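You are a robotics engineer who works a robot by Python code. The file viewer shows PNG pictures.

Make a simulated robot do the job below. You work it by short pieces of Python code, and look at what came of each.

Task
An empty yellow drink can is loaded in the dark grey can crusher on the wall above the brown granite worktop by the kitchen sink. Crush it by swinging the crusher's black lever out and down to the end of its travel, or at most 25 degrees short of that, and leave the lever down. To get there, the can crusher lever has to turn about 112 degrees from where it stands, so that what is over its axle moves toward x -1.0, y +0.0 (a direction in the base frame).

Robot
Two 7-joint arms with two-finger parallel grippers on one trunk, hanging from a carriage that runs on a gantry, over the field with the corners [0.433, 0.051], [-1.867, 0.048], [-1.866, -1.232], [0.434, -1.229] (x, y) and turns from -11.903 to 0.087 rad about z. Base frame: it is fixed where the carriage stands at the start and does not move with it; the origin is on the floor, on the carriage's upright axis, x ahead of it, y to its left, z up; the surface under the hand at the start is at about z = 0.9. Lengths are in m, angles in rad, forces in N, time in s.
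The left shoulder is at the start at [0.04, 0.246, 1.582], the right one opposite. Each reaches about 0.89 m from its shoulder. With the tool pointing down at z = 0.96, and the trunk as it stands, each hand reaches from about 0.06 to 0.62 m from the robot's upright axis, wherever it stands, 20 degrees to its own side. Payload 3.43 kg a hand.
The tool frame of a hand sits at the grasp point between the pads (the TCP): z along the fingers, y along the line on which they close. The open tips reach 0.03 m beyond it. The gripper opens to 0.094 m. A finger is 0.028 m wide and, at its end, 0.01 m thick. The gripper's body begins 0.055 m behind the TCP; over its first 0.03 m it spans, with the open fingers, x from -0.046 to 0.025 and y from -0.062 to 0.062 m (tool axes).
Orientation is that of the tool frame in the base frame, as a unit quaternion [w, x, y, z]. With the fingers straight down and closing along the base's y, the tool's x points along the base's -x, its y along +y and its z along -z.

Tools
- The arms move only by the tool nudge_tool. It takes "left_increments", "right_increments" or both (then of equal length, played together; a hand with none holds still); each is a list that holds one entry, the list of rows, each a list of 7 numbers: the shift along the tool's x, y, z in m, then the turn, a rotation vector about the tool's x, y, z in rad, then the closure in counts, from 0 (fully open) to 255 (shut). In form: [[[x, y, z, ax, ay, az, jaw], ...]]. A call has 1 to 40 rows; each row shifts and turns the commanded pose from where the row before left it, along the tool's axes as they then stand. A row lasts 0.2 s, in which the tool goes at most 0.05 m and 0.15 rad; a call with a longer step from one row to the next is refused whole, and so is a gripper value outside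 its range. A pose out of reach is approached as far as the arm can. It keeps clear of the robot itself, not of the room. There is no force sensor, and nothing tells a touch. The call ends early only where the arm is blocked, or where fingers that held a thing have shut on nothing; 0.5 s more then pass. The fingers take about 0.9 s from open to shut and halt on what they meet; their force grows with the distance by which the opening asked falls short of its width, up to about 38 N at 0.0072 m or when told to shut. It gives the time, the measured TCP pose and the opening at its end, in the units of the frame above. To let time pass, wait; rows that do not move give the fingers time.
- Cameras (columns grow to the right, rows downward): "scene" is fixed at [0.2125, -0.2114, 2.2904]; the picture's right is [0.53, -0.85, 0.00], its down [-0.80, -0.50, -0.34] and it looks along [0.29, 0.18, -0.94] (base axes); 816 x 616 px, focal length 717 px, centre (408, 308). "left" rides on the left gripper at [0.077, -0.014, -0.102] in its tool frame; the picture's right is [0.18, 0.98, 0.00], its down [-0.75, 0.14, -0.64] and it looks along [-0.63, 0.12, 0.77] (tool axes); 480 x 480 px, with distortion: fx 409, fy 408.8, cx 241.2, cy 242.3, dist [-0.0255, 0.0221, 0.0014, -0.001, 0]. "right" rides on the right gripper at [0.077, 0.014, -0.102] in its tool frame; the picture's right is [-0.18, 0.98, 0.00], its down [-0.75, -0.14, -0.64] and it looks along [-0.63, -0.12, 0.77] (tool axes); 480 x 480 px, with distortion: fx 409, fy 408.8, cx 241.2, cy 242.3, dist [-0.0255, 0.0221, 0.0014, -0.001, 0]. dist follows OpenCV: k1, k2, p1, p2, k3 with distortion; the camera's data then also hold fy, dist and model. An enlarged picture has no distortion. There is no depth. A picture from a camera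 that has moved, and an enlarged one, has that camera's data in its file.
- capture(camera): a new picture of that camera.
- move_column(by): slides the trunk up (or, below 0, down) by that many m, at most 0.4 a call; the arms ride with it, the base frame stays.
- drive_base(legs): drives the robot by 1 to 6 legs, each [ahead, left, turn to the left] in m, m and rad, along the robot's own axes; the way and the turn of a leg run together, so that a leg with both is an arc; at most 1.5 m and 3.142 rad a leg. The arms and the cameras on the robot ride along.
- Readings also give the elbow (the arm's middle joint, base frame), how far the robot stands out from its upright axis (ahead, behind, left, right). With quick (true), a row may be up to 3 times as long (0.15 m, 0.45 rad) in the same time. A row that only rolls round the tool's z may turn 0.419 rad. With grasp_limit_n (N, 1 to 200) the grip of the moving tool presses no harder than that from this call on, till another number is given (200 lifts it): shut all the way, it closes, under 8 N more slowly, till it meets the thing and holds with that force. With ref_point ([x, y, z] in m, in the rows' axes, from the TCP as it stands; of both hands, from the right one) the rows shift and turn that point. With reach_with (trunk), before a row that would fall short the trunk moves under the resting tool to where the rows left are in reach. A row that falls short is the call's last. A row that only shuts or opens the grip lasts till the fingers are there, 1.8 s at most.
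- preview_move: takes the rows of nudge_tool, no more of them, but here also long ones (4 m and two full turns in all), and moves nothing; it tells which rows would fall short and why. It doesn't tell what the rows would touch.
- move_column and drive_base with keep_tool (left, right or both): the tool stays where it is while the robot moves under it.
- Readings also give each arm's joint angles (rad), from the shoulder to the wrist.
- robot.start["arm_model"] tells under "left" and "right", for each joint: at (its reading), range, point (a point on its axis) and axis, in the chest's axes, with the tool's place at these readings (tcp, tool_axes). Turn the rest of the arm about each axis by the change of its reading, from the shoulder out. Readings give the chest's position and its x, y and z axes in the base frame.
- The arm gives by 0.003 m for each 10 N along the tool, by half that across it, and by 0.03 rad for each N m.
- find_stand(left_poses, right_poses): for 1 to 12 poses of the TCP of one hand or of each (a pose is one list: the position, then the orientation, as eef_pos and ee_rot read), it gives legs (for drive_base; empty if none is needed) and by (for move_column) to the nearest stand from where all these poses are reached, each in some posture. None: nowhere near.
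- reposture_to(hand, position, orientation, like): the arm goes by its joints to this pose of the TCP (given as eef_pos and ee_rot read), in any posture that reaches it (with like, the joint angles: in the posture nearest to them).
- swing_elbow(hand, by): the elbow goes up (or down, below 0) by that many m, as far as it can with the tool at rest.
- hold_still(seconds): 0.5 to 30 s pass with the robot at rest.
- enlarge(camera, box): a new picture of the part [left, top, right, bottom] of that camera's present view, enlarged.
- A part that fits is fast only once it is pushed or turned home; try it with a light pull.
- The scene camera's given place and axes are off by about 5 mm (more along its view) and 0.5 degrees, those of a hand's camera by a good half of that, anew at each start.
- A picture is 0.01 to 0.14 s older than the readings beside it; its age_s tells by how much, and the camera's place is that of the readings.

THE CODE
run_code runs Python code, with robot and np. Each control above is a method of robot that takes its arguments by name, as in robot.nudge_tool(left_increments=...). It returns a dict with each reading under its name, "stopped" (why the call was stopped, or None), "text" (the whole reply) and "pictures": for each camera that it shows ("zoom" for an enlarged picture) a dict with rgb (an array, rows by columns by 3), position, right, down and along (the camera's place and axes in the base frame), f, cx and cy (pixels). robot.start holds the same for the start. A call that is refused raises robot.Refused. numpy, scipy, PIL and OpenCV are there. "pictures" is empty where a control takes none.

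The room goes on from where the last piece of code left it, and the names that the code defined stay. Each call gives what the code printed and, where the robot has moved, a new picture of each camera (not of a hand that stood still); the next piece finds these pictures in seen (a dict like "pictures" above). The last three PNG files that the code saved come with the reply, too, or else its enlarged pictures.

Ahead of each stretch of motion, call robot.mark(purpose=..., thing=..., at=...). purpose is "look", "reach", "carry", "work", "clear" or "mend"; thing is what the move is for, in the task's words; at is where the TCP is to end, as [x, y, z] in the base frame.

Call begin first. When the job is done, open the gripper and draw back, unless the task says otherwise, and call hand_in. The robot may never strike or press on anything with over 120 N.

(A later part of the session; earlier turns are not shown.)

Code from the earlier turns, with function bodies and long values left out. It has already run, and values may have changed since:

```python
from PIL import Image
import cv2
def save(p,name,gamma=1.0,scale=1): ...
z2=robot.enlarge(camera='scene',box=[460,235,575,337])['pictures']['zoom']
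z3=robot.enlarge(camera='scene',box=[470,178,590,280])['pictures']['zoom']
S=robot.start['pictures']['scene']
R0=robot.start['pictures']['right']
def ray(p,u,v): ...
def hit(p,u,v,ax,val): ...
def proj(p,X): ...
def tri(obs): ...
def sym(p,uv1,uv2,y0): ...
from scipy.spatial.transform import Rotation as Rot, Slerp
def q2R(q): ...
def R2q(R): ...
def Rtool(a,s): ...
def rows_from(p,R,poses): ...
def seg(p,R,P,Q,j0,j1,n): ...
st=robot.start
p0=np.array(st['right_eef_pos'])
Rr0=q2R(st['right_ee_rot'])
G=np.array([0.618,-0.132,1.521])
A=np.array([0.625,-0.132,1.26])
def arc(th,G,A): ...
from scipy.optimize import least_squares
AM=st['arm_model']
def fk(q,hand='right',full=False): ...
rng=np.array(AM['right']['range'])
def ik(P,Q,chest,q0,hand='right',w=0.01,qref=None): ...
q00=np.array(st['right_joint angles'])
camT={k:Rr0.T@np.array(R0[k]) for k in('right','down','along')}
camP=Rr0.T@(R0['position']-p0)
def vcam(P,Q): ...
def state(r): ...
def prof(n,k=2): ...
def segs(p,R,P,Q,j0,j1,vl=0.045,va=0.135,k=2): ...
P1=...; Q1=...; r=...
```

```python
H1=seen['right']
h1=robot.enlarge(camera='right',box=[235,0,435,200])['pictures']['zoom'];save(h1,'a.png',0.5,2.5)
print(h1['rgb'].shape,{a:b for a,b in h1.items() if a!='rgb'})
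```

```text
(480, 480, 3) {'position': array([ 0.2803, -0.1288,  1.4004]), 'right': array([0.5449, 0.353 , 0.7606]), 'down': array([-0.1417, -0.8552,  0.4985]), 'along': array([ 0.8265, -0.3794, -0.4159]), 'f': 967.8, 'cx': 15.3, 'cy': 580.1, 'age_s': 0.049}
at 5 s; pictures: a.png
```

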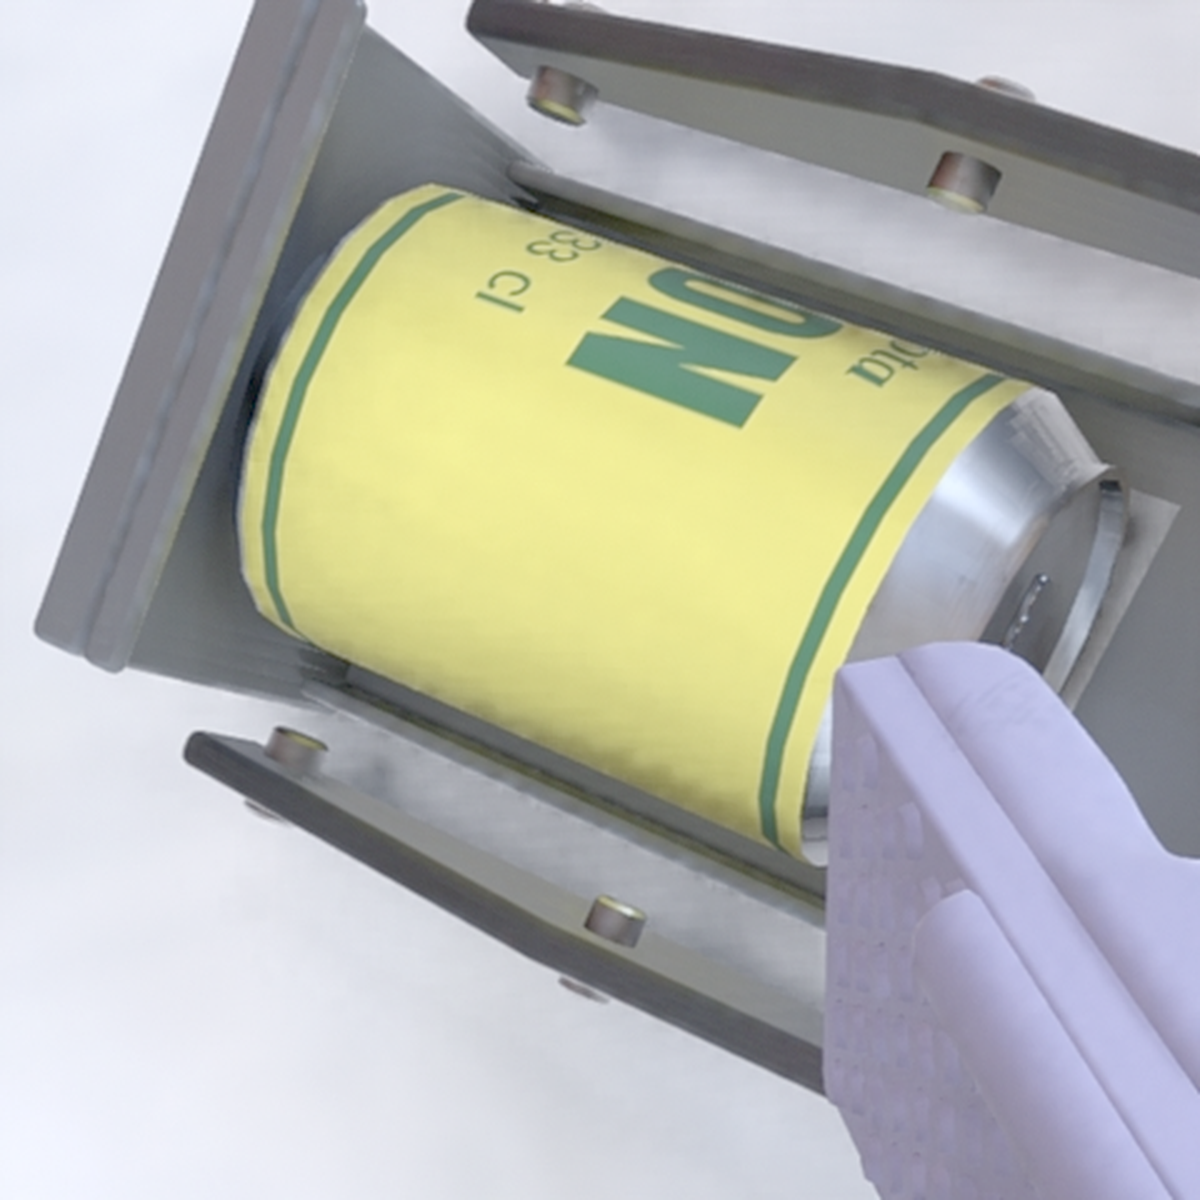

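```python
def o(p,u,v,s): return (p,(u+.5)/s-.5,(v+.5)/s-.5)
print('L low',tri([o(h1,557,110,2.5),o(z2,298,412,1.5)]))
print('L up',tri([o(h1,957,200,2.5),o(z2,265,367,1.5)]))
print('R up',tri([o(h1,620,907,2.5),o(z2,765,650,1.5)]))
print('R low',tri([o(h1,300,738,2.5),o(z2,766,683,1.5)]))
print('L end front',tri([o(h1,470,25,2.5),o(z2,195,432,1.5)]))
print('R end front',tri([o(h1,190,750,2.5),o(z2,767,770,1.5)]))
print('floor lip R',tri([o(h1,115,670,2.5),o(z2,622,900,1.5)]))
print('floor back R',tri([o(h1,345,685,2.5),o(z2,800,520,1.5)]))
print('N corner',tri([o(h1,742,428,2.5),o(z2,403,537,1.5)]),tri([o(h1,566,362,2.5),o(z2,387,590,1.5)]))
```

```text
L low (array([ 0.6439, -0.0767,  1.2121]), [0.0083491818805672, 0.008349181880567108])
L up (array([ 0.6198, -0.0765,  1.2822]), [0.0079838052496277, 0.00798380524962768])
R up (array([ 0.623 , -0.172 ,  1.2798]), [0.007747051213132076, 0.007747051213132055])
R low (array([ 0.6463, -0.1724,  1.2093]), [0.008310048513258015, 0.00831004851325803])
L end front (array([ 0.6372, -0.0659,  1.1969]), [0.0034779992985150736, 0.003477999298515132])
R end front (array([ 0.6375, -0.1803,  1.1957]), [0.008046358301431668, 0.008046358301431614])
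floor lip R (array([ 0.6012, -0.1702,  1.1994]), [0.008088670012865272, 0.008088670012865248])
floor back R (array([ 0.6823, -0.1633,  1.1953]), [0.007184567522795328, 0.007184567522795251])
N corner (array([ 0.6103, -0.1101,  1.2719]), [0.008093269971989276, 0.008093269971989293]) (array([ 0.6112, -0.11  ,  1.2444]), [0.008200734575601937, 0.008200734575601975])
at 5 s; pictures: none, as the robot has not moved
```

```python
from PIL import ImageDraw
def overlay(p,pts,name,gamma=0.6,s=1.5):
    a=(255*(p['rgb']/255.)**gamma).astype(np.uint8);im=Image.fromarray(a);im=im.resize((int(im.width*s),int(im.height*s)),Image.LANCZOS);d=ImageDraw.Draw(im)
    for i,X in enumerate(pts):
        u,v=(proj(p,X)+.5)*s-.5;d.ellipse([u-3,v-3,u+3,v+3],outline='red');d.text((u+5,v),str(i),fill='yellow');print(name,i,round(u),round(v))
    im.save(name)
p,R=state(r);pl=np.array(r['left_eef_pos']);Rl=q2R(r['left_ee_rot'])
def tips(p,R,op): return [p+R@[x,s*op/2,0.03] for s in(1,-1) for x in(-.014,.014)]
f1=robot.enlarge(camera='scene',box=[400,370,520,470])['pictures']['zoom']
f2=robot.enlarge(camera='scene',box=[280,330,400,430])['pictures']['zoom']
overlay(f1,tips(p,R,.0939),'a.png');overlay(f2,tips(pl,Rl,.0939),'b.png');overlay(H1,tips(p,R,.0939),'c.png',s=2)
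```

```text
a.png 0 623 148
a.png 1 432 160
a.png 2 721 662
a.png 3 537 670
b.png 0 238 298
b.png 1 150 424
b.png 2 666 565
b.png 3 579 695
c.png 0 744 384
c.png 1 747 246
c.png 2 273 455
c.png 3 221 335
at 5 s; pictures: a.png, b.png, c.png
```

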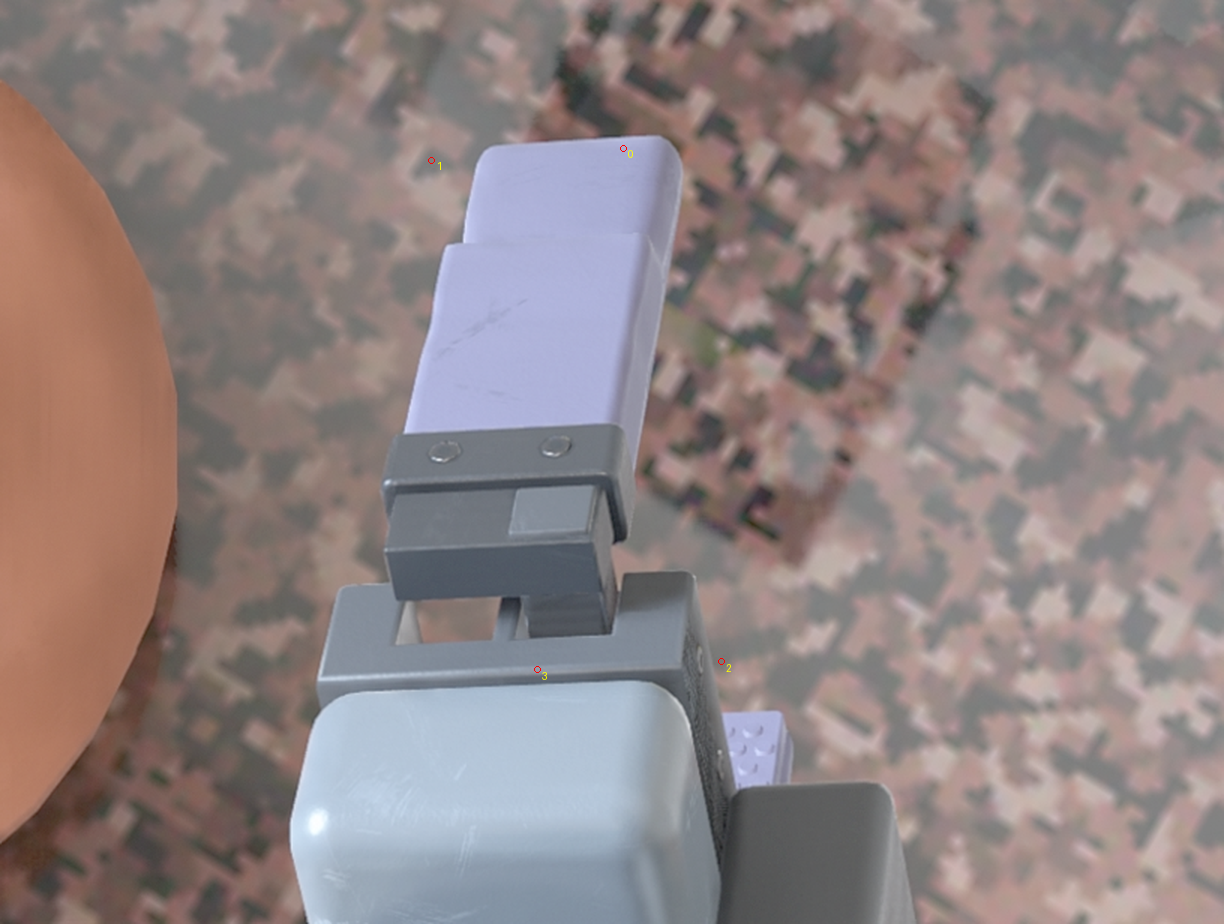

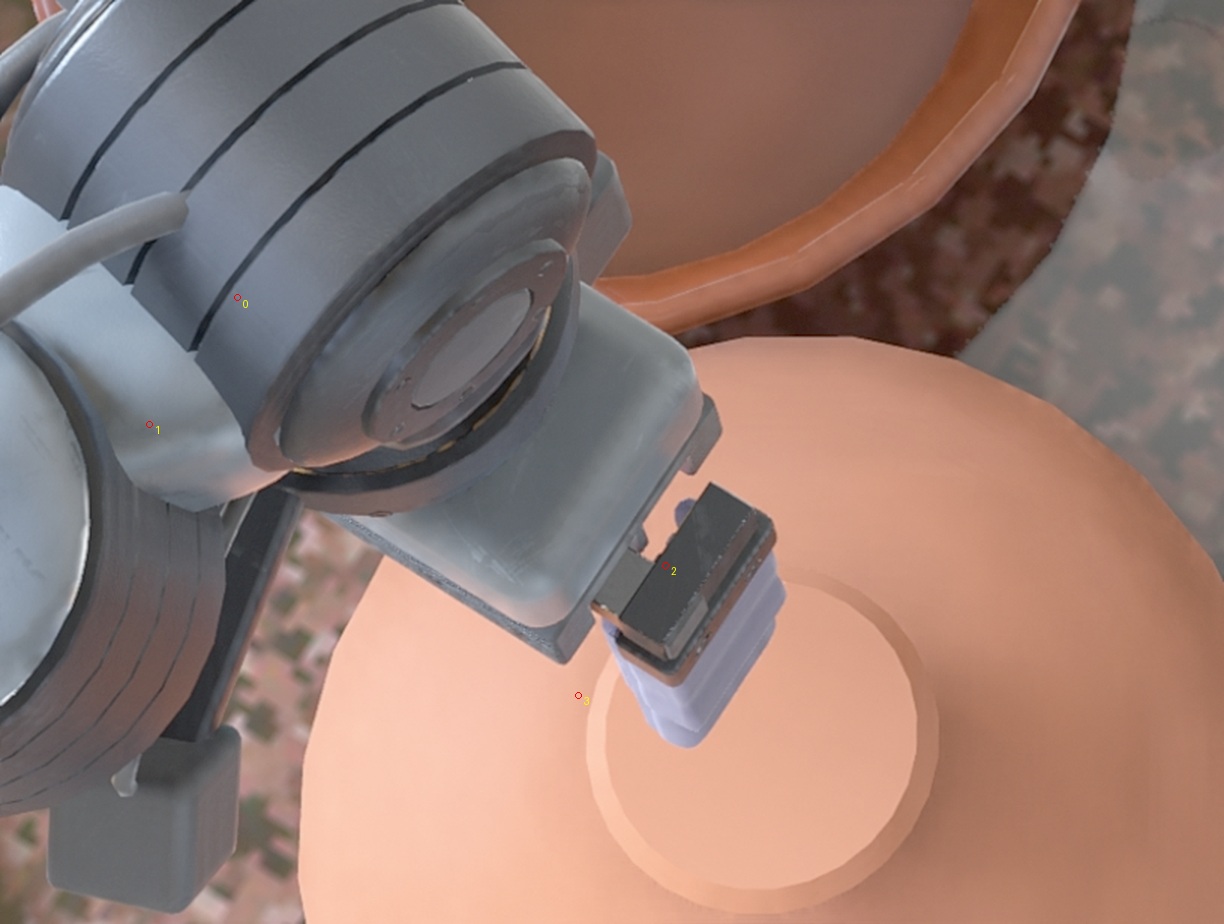

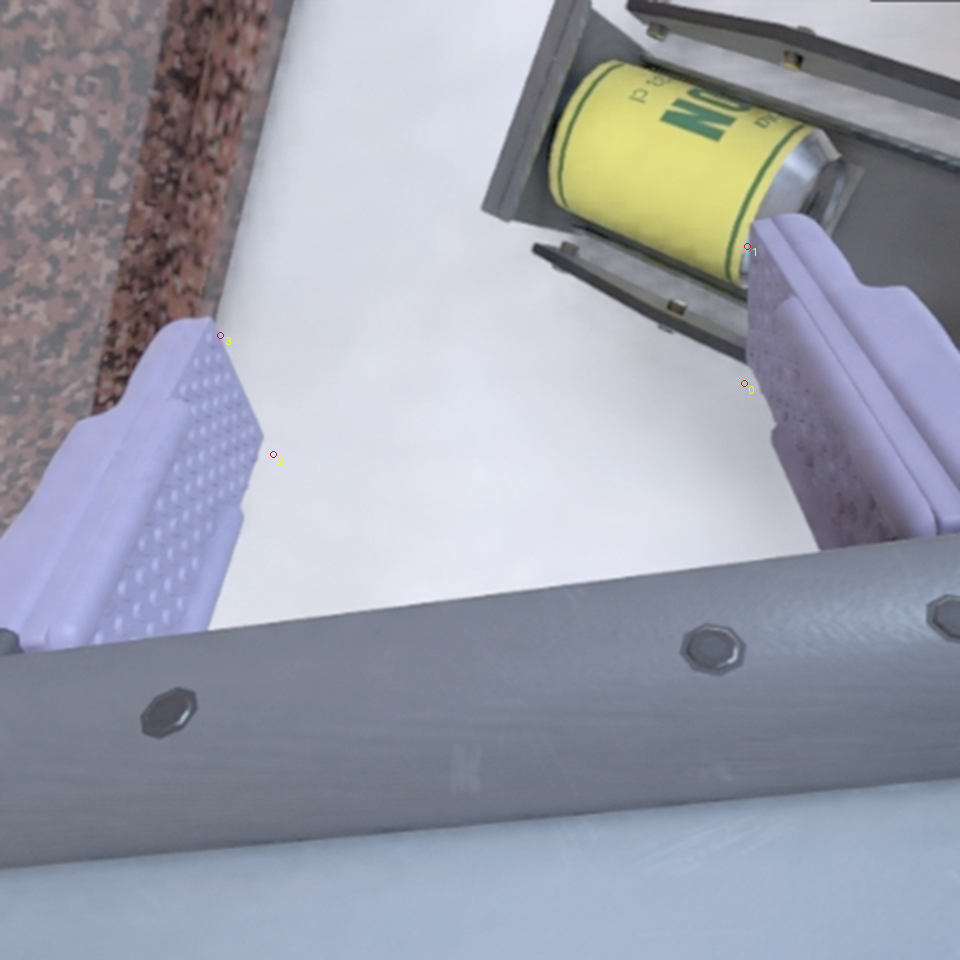

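```python
def cs(p):
    c=dict(p);w=(S['right']*45/6493-S['down']*60/6493)
    # rotate the camera so that predictions move right and down
    M=Rot.from_rotvec(w*0.7).as_matrix()
    for k in('right','down','along'): c[k]=M@p[k]
    c['position']=p['position']-0.3*(S['right']*60+S['down']*45)/6493
    return c
def ch_(p):
    c=dict(p);c['position']=p['position']+p['down']*0.0035+p['right']*0.0005;return c
print((proj(cs(f1),tips(p,R,.0939)[2])+.5)*1.5)
h=ch_(h1);s2=cs(z2);s3=cs(z3)
print('L low',tri([o(h,557,110,2.5),o(s2,298,412,1.5)]))
print('R low',tri([o(h,300,738,2.5),o(s2,766,683,1.5)]))
print('L up',tri([o(h,957,200,2.5),o(s2,265,367,1.5)]))
print('R up',tri([o(h,620,907,2.5),o(s2,765,650,1.5)]))
print('floor back R',tri([o(h,345,685,2.5),o(s2,800,520,1.5)]))
for y0 in (-0.120,-0.122):
    print('grip',sym(s3,(255/1.5,190/1.5),(1000/1.5,590/1.5),y0))
    print('bar',sym(s3,(305/1.5,395/1.5),(890/1.5,715/1.5),y0))
print(hit(s3,500/1.5,131/1.5,0,0.686),hit(s3,1016/1.5,401/1.5,0,0.686))
```

```text
[784.2421 710.1028]
L low (array([ 0.6461, -0.0714,  1.2129]), [0.0007591635805510685, 0.000759163580551076])
R low (array([ 0.6451, -0.1674,  1.2131]), [0.000609643500088149, 0.0006096435000881991])
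L up (array([ 0.6218, -0.0716,  1.2836]), [0.0007210032738667109, 0.0007210032738666124])
R up (array([ 0.6219, -0.1673,  1.2831]), [0.00034190088050716844, 0.00034190088050711906])
floor back R (array([ 0.6813, -0.1583,  1.1989]), [0.000622048884276784, 0.0006220488842768525])
grip (array([ 0.6269, -0.0632,  1.5068]), array([ 0.6271, -0.1768,  1.5068]))
bar (array([ 0.6459, -0.0709,  1.4217]), array([ 0.6457, -0.1691,  1.4217]))
grip (array([ 0.6175, -0.0665,  1.5246]), array([ 0.6177, -0.1775,  1.5246]))
bar (array([ 0.6361, -0.074 ,  1.4415]), array([ 0.6359, -0.17  ,  1.4415]))
[ 0.686  -0.0778  1.4469] [ 0.686  -0.1625  1.4481]
at 5 s; pictures: none, as the robot has not moved
```

```python
A=np.array([0.6455,-0.12,1.213]);G=np.array([0.622,-0.12,1.515])
Q2=Rtool(75,1);P2=G-0.085*Q2[:,2]
rows=rows_from(P1,Q1,segs(P1,Q1,P2,Q2,0,100))
pv=robot.preview_move(right_increments=[rows])['text'];print(len(rows),pv)
if 'every row' in pv:
    robot.mark(purpose='reach',thing="can crusher's black lever",at=G.tolist())
    r=robot.nudge_tool(right_increments=[rows]);print(r['text']);print(P2,np.array(R2q(Q2)))
    h2=robot.capture(camera='right')['pictures']['right'];save(h2,'a.png',0.55,2.5)
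```

```text
8 every row is in reach
t: 7.1
left_eef_pos: [0.3749, 0.0675, 1.15]
left_ee_rot: [0.001, 0.001, 1.0, 0.001]
left_opening: 0.0939
left_joint angles: [0.538, -0.166, -0.307, 1.175, 0.124, -1.735, 0.225]
left_elbow: [0.0353, 0.1803, 1.3119]
right_eef_pos: [0.5391, -0.1197, 1.5373]
right_ee_rot: [0.432, 0.56, 0.561, 0.431]
right_opening: 0.0558
right_joint angles: [1.021, 0.384, -0.775, 1.6, -0.131, -1.124, 2.532]
right_elbow: [0.1223, -0.3533, 1.4356]
right joints allow a turn about the tool's z of: [1.92, -6.283]
trunk travel left (down, up): [-0.735, 0.046]
robot x, y, heading: [-0.1993, 0.0024, 0.002]
stands out: [0.78, 0.094, 0.312, 0.434]
chest position: [-0.2019, 0.0001, 1.5829]
chest axes: [[1.0, 0.0, 0.0], [0.0, 1.0, 0.0], [0.0, 0.0, 1.0]]
[ 0.5399 -0.12    1.537 ] [0.4305 0.561  0.561  0.4305]
at 7 s; pictures: scene, right, a.png
```

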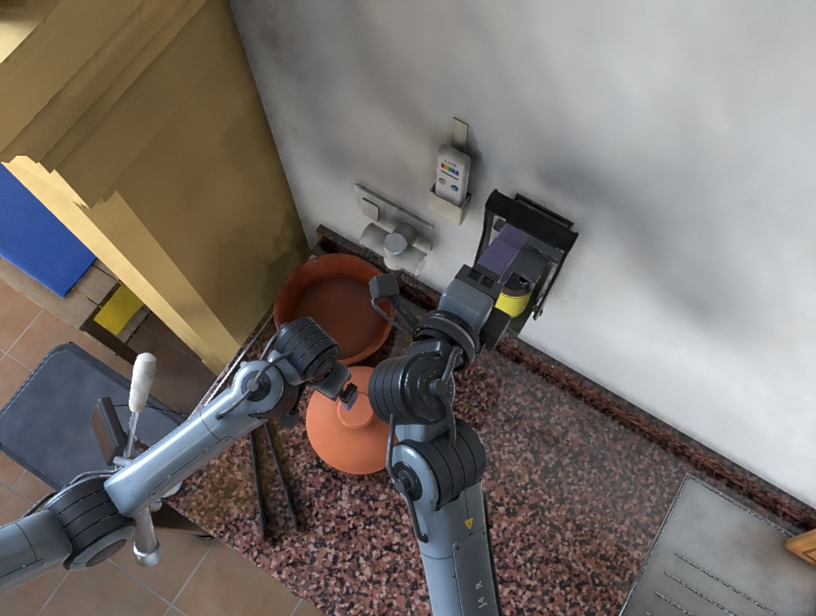

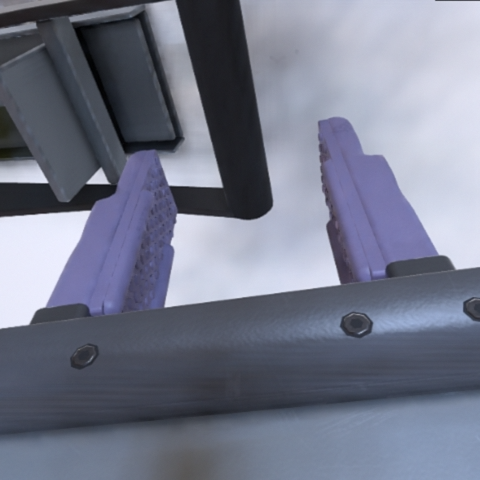

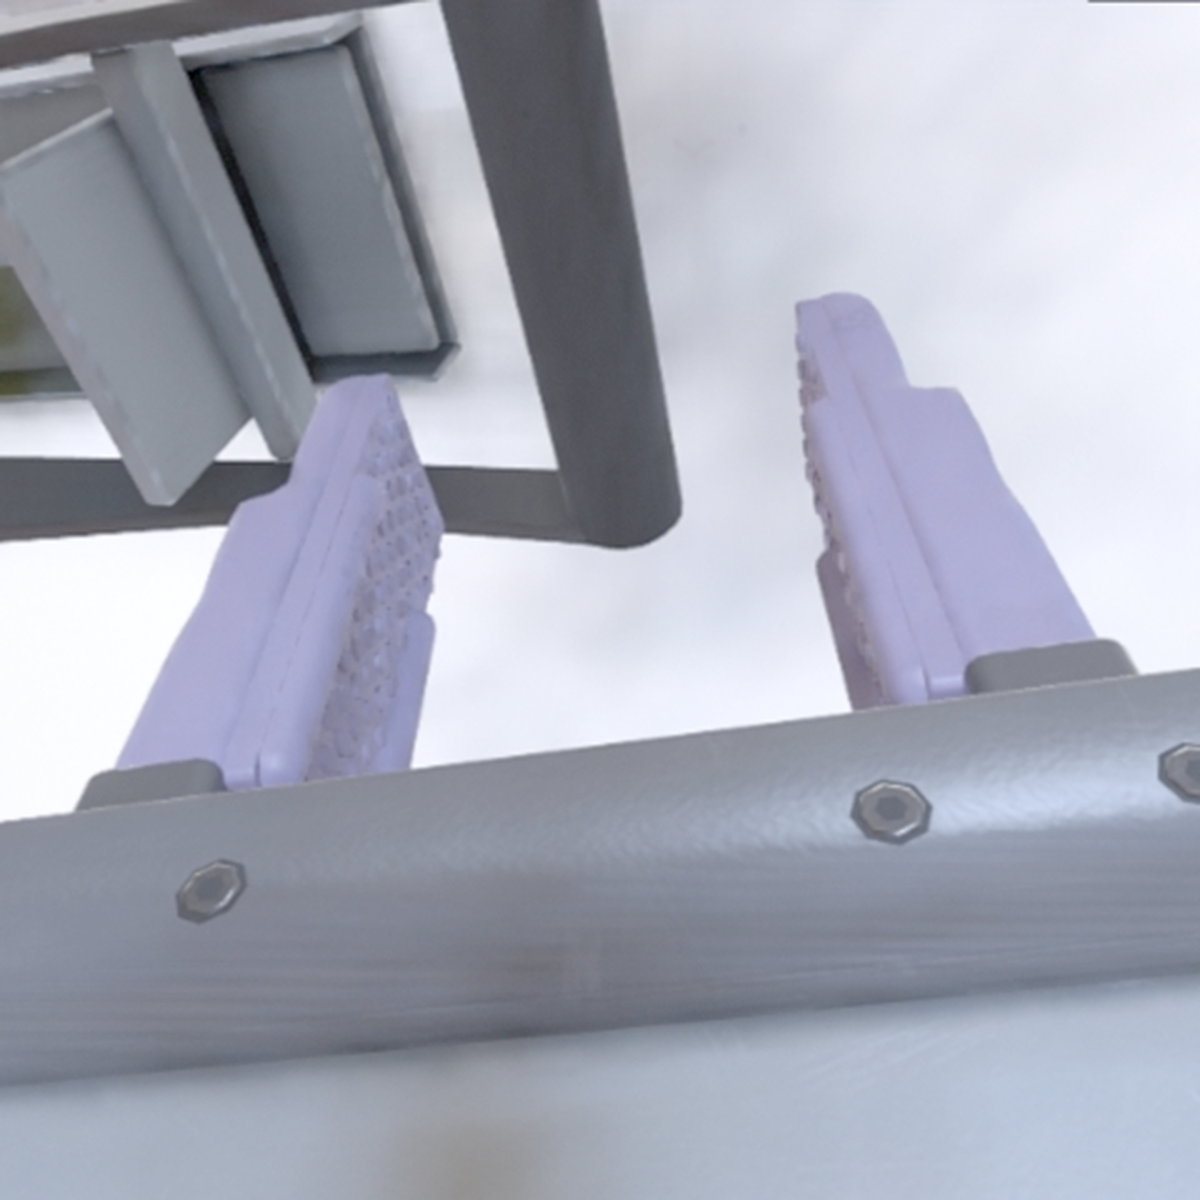

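```python
def fitcyl(obs,x0):
    rs=[ray(*x) for x in obs]
    def f(v):
        out=[]
        for o_,d in rs:
            d2=d[[0,2]]/np.linalg.norm(d[[0,2]]);e=v[:2]-o_[[0,2]];out.append(abs(d2[0]*e[1]-d2[1]*e[0])-v[2])
        return out
    s=least_squares(f,x0);return s.x,s.fun
hh=ch_(h2)
obs=[o(hh,*uv,2.5) for uv in[(444,20),(500,230),(557,460),(602,20),(638,230),(675,460)]]+[o(s3,*uv,1.5) for uv in[(290,322),(910,663),(330,124),(1010,486)]]
v,res=fitcyl(obs,[0.622,1.512,0.012]);print(v,res)
G=np.array([v[0],-0.12,v[1]]);print(np.linalg.norm(G-A),np.degrees(np.arctan2(A[0]-G[0],G[2]-A[2])),arc(112,G,A))
print('ram corner',tri([o(hh,160,498,2.5),o(s2,778,422,1.5)]),'crossbar',tri([o(hh,290,455,2.5),o(s2,980,245,1.5)]),'top',tri([o(hh,458,347,2.5),o(s3,1014,403,1.5)]))
def apose(t): # hand pitch during the swing
    return 75+17*(1-np.exp(-t/20.))
def sw(t,G,A,deep=0.003):
    Q=Rtool(apose(t),1);return arc(t,G,A)+deep*Q[:,2],Q
poses=[(*sw(t,G,A),100) for t in np.linspace(0,114,20)]
print(robot.preview_move(right_increments=[rows_from(P2,Q2,poses)])['text'])
q=np.array(r['right_joint angles']);chest=np.array(r['chest position'])
for P,Q,_ in poses[::2]+poses[-1:]:
    q,e=ik(P,Q,chest,q);print(P,q.round(2),round(e,3),(fk(q,full=True)[2][3]+chest).round(2))
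Lf=robot.capture(camera='left')['pictures']['left']
print('knob',tri([(Lf,141,82),o(cs(f2),760,738,1.5)]))
```

```text
[0.6242 1.5109 0.0129] [ 0.0002 -0.0003 -0.0001 -0.0001  0.0001 -0.0002 -0.0001  0.0004 -0.
  0.0002]
0.2986182335018973 4.080982945574712 [ 0.3773 -0.12    1.0817]
ram corner (array([ 0.6038, -0.1576,  1.405 ]), [0.001049043068621557, 0.0010490430686215845]) crossbar (array([ 0.64  , -0.1698,  1.4154]), [0.0006475635116700344, 0.0006475635116700406]) top (array([ 0.6843, -0.1631,  1.4492]), [0.0008681856351650947, 0.0008681856351649236])
every row is in reach
[ 0.6271 -0.12    1.5101] [ 1.06  0.17 -0.67  1.17  0.04 -0.86  2.22] 0.0 [ 0.14 -0.28  1.44]
[ 0.5658 -0.12    1.4996] [ 0.85  0.24 -0.7   1.48  0.32 -0.85  2.04] 0.0 [ 0.11 -0.31  1.38]
[ 0.5079 -0.12    1.4763] [ 0.7   0.3  -0.76  1.69  0.54 -0.82  1.89] 0.0 [ 0.07 -0.33  1.34]
[ 0.4562 -0.12    1.4414] [ 0.55  0.34 -0.81  1.83  0.72 -0.73  1.77] 0.0 [ 0.03 -0.34  1.32]
[ 0.4129 -0.12    1.3965] [ 0.39  0.35 -0.83  1.9   0.82 -0.6   1.68] 0.0 [-0.02 -0.34  1.29]
[ 0.3799 -0.12    1.3436] [ 0.24  0.34 -0.83  1.9   0.84 -0.44  1.67] 0.0 [-0.06 -0.34  1.27]
[ 0.3586 -0.12    1.2849] [ 0.12  0.32 -0.82  1.82  0.82 -0.27  1.71] 0.0 [-0.1  -0.33  1.26]
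[ 0.35   -0.12    1.2231] [ 0.06  0.28 -0.8   1.67  0.8  -0.1   1.78] 0.0 [-0.12 -0.32  1.25]
[ 0.3545 -0.12    1.1608] [ 0.06  0.2  -0.77  1.44  0.76  0.06  1.86] 0.0 [-0.12 -0.29  1.25]
[ 0.3718 -0.12    1.1008] [ 0.12  0.09 -0.71  1.13  0.73  0.25  1.95] 0.0 [-0.1  -0.26  1.25]
[ 0.385  -0.12    1.0725] [ 0.19  0.01 -0.66  0.92  0.7   0.36  1.99] 0.0 [-0.08 -0.23  1.25]
knob (array([0.382 , 0.0156, 1.0358]), [0.0024844132221970403, 0.002484413222196866])
at 7 s; pictures: scene
```

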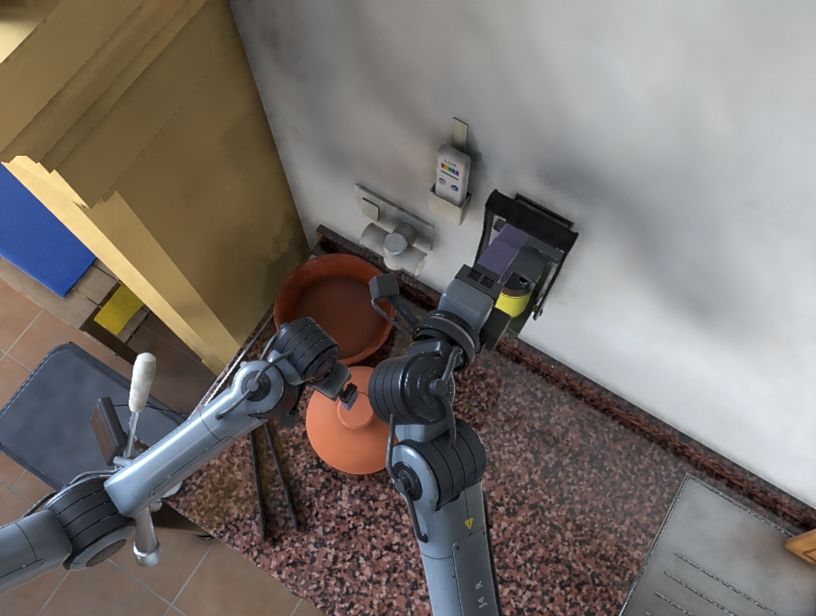

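```python
P3,Q3=sw(0,G,A)
robot.mark(purpose='reach',thing="can crusher's black lever",at=P3.tolist())
rows=rows_from(P2,Q2,segs(P2,Q2,P3,Q3,100,100,vl=0.03,k=1))+[[0,0,0,0,0,0,255]]
r=robot.nudge_tool(right_increments=[rows]);print(r['stopped'],r['right_eef_pos'],r['right_ee_rot'],r['right_opening'],P3)
if not r['stopped'] and 0.019<r['right_opening']<0.029:
    robot.mark(purpose='work',thing="can crusher's black lever",at=sw(112,G,A)[0].tolist())
    poses=[(*sw(t,G,A),255) for t in 25*prof(7,1)]
    r=robot.nudge_tool(right_increments=[rows_from(P3,Q3,poses)]);print(r['text']);Pc,Qc=poses[-1][:2];print(Pc,np.array(R2q(Qc)))
    e1=robot.enlarge(camera='scene',box=[460,235,575,337])['pictures']['zoom']
    pinU=np.array([0.6218,-0.0716,1.2836])
    overlay(cs(e1),[[0.6461,-0.0714,1.2129],arc(25,pinU,A)],'a.png')
```

```text
None [0.6253, -0.1179, 1.5098] [0.431, 0.56, 0.561, 0.431] 0.0293 [ 0.6271 -0.12    1.5101]
at 10 s; pictures: scene, right
```

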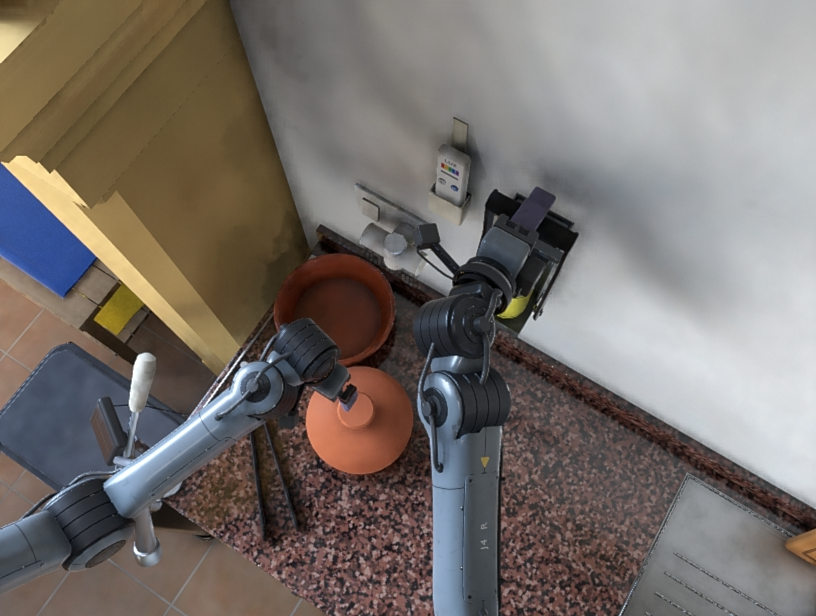

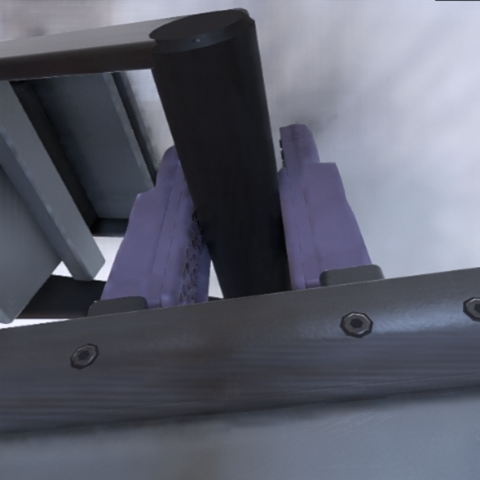

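```python
c=robot.capture(camera='right');print(c['text'])
h3=robot.enlarge(camera='right',box=[120,90,360,330])['pictures']['zoom'];save(h3,'a.png',0.45,2.5)
e0=robot.enlarge(camera='scene',box=[470,178,590,280])['pictures']['zoom'];save(e0,'b.png',0.6,1.5)
print(r['text'])
```

```text
taken
t: 10.3
left_eef_pos: [0.3751, 0.0672, 1.149]
left_ee_rot: [0.0, 0.001, 1.0, 0.001]
left_opening: 0.0939
left_joint angles: [0.538, -0.166, -0.307, 1.175, 0.124, -1.735, 0.225]
left_elbow: [0.0321, 0.1812, 1.3096]
right_eef_pos: [0.6253, -0.1179, 1.5098]
right_ee_rot: [0.431, 0.56, 0.561, 0.431]
right_opening: 0.0293
right_joint angles: [1.15, 0.264, -0.855, 1.168, -0.073, -0.864, 2.51]
right_elbow: [0.1524, -0.3126, 1.4634]
right joints allow a turn about the tool's z of: [1.92, -6.283]
trunk travel left (down, up): [-0.735, 0.046]
robot x, y, heading: [-0.1994, 0.0024, 0.002]
stands out: [0.863, 0.094, 0.312, 0.396]
chest position: [-0.2027, -0.0002, 1.5821]
chest axes: [[1.0, -0.0002, -0.0015], [0.0002, 1.0, 0.0001], [0.0015, -0.0001, 1.0]]
at 10 s; pictures: a.png, b.png
```

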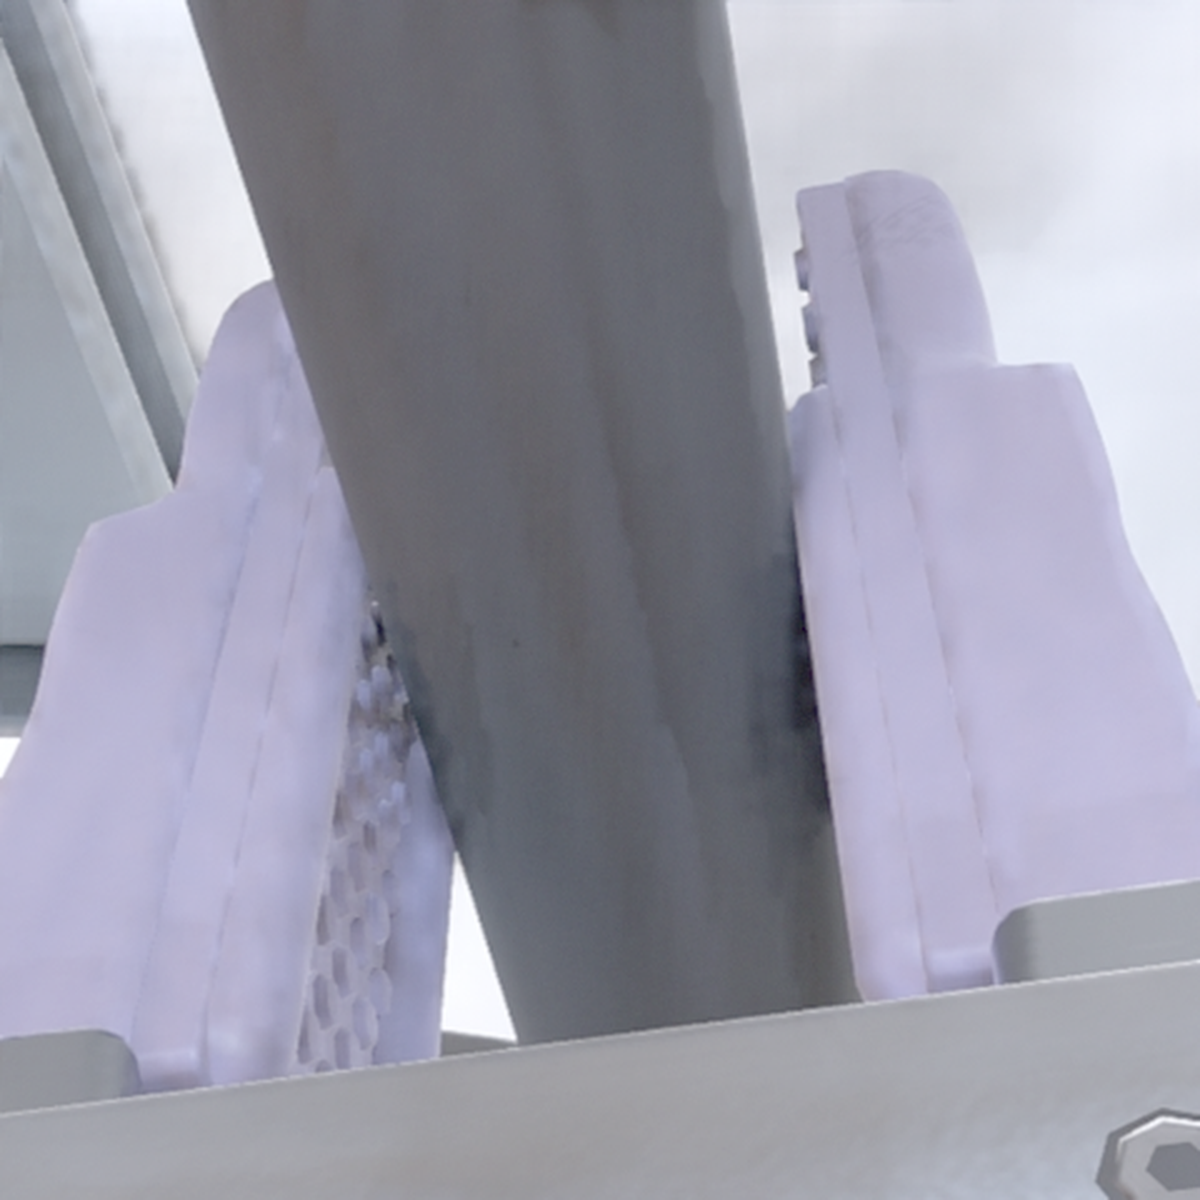

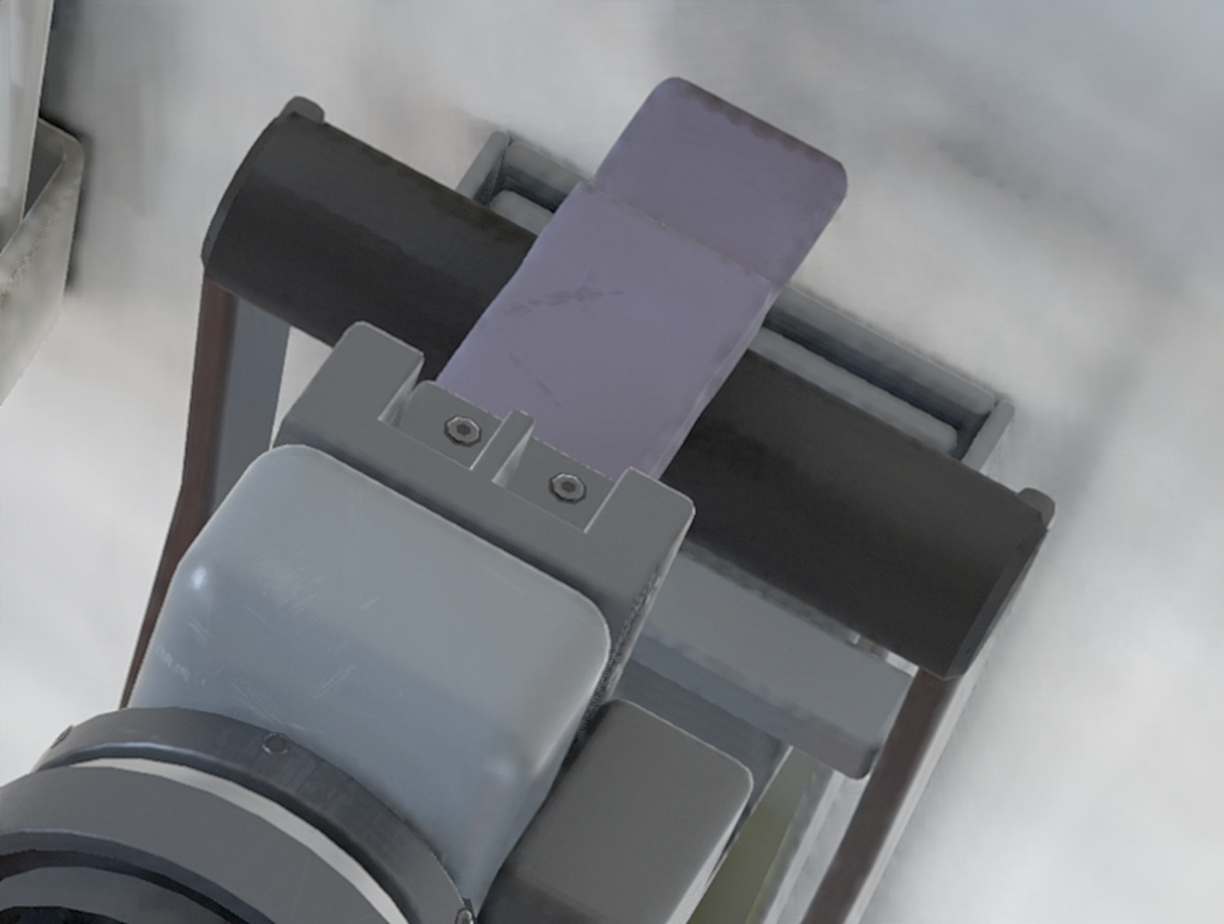

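```python
robot.mark(purpose='work',thing="can crusher's black lever",at=sw(112,G,A)[0].tolist())
poses=[(*sw(t,G,A),255) for t in 25*prof(7,1)]
r=robot.nudge_tool(right_increments=[rows_from(P3,Q3,poses)]);print(r['text']);Pc,Qc=poses[-1][:2];print(Pc,np.array(R2q(Qc)))
e1=robot.enlarge(camera='scene',box=[460,235,575,337])['pictures']['zoom']
pinU=np.array([0.6218,-0.0716,1.2836])
overlay(cs(e1),[[0.6461,-0.0714,1.2129],arc(25,pinU,A),[0.6451,-0.1674,1.2131],arc(25,pinU+[0,-0.0957,0],A)],'a.png')
```

```text
t: 12.0
left_eef_pos: [0.3757, 0.066, 1.1509]
left_ee_rot: [0.001, 0.001, 1.0, 0.001]
left_opening: 0.0939
left_joint angles: [0.538, -0.166, -0.307, 1.178, 0.124, -1.738, 0.225]
left_elbow: [0.0332, 0.1819, 1.3113]
right_eef_pos: [0.5048, -0.1199, 1.4768]
right_ee_rot: [0.493, 0.508, 0.507, 0.492]
right_opening: 0.0302
right_joint angles: [1.035, 0.548, -1.255, 1.693, 0.578, -0.951, 2.37]
right_elbow: [0.1047, -0.3973, 1.4327]
right joints allow a turn about the tool's z of: [1.745, -6.283]
trunk travel left (down, up): [-0.735, 0.046]
robot x, y, heading: [-0.1994, 0.0024, 0.002]
stands out: [0.738, 0.094, 0.312, 0.474]
chest position: [-0.2023, -0.0009, 1.5812]
chest axes: [[1.0, -0.0001, -0.0002], [0.0001, 1.0, 0.0002], [0.0002, -0.0002, 1.0]]
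[ 0.5034 -0.12    1.4738] [0.4873 0.5124 0.5124 0.4873]
a.png 0 294 410
a.png 1 170 531
a.png 2 763 681
a.png 3 667 815
at 12 s; pictures: scene, right, a.png
```

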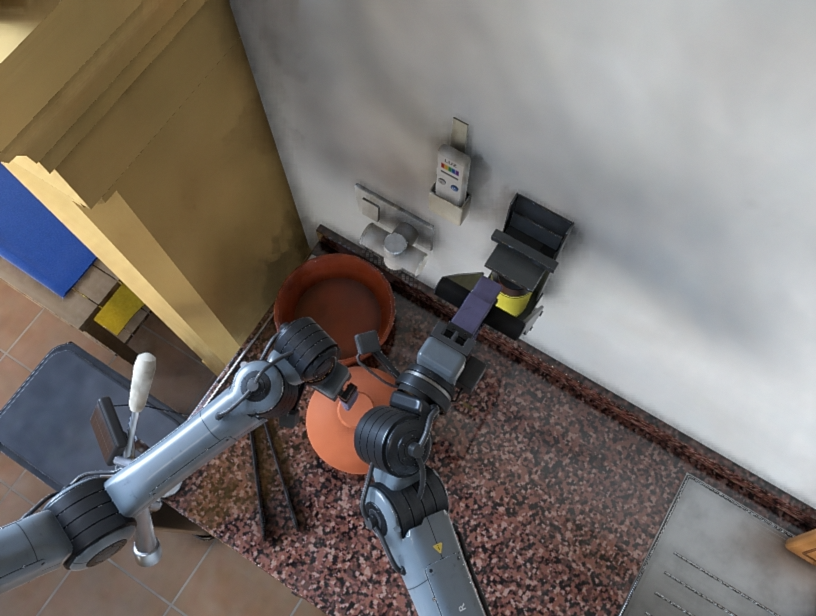

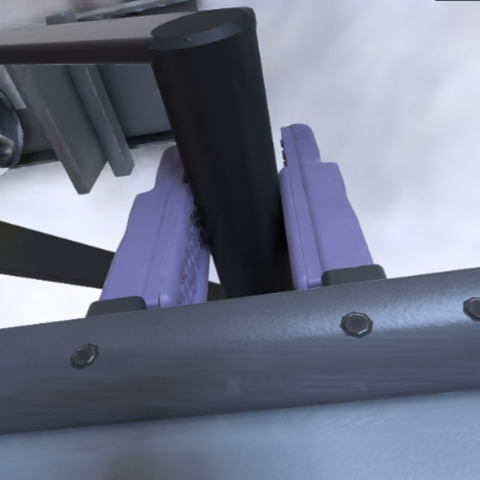

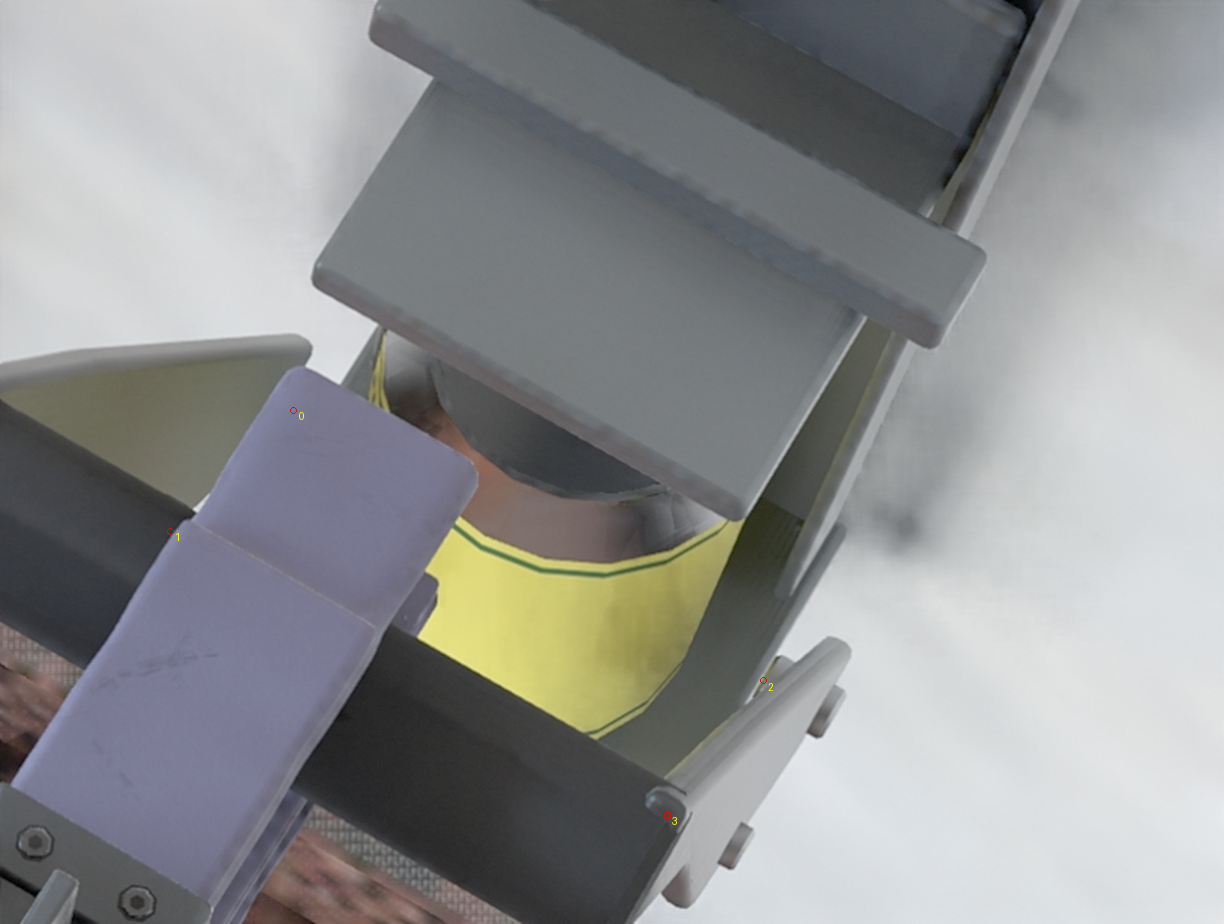

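```python
robot.mark(purpose='work',thing="can crusher's black lever",at=sw(109,G,A)[0].tolist())
poses=[(*sw(t,G,A),255) for t in 25+84*prof(28,3)]
rows=rows_from(Pc,Qc,poses)
pv=robot.preview_move(right_increments=[rows])['text'];print(pv)
if 'every row' in pv:
    r=robot.nudge_tool(right_increments=[rows]);print(r['text']);Pc,Qc=poses[-1][:2];print(Pc,np.array(R2q(Qc)))
    e2=robot.enlarge(camera='scene',box=[370,230,590,480])['pictures']['zoom']
    overlay(cs(e2),[arc(t,G+[0,dy,0],A) for t in (87,100,109,112) for dy in (0.056,-0.056)],'a.png')
```

```text
every row is in reach
t: 18.0
left_eef_pos: [0.3723, 0.0664, 1.1485]
left_ee_rot: [-0.003, 0.0, 1.0, 0.0]
left_opening: 0.0939
left_joint angles: [0.538, -0.166, -0.307, 1.175, 0.124, -1.735, 0.225]
left_elbow: [0.0318, 0.1803, 1.3119]
right_eef_pos: [0.3607, -0.119, 1.0994]
right_ee_rot: [0.515, 0.486, 0.485, 0.514]
right_opening: 0.0251
right_joint angles: [0.405, 0.223, -1.407, 0.962, 1.183, -0.14, 2.403]
right_elbow: [-0.0259, -0.2919, 1.2748]
right joints allow a turn about the tool's z of: [1.571, -5.934]
trunk travel left (down, up): [-0.735, 0.046]
robot x, y, heading: [-0.1994, 0.0024, 0.002]
stands out: [0.622, 0.094, 0.312, 0.369]
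chest position: [-0.2048, -0.0018, 1.5828]
chest axes: [[1.0, -0.0001, -0.0031], [0.0001, 1.0, -0.0006], [0.0031, 0.0006, 1.0]]
[ 0.3738 -0.12    1.096 ] [0.5083 0.4915 0.4915 0.5083]
a.png 0 238 758
a.png 1 472 905
a.png 2 256 767
a.png 3 477 907
a.png 4 278 756
a.png 5 490 890
a.png 6 286 749
a.png 7 496 881
at 18 s; pictures: scene, right, left, a.png
```

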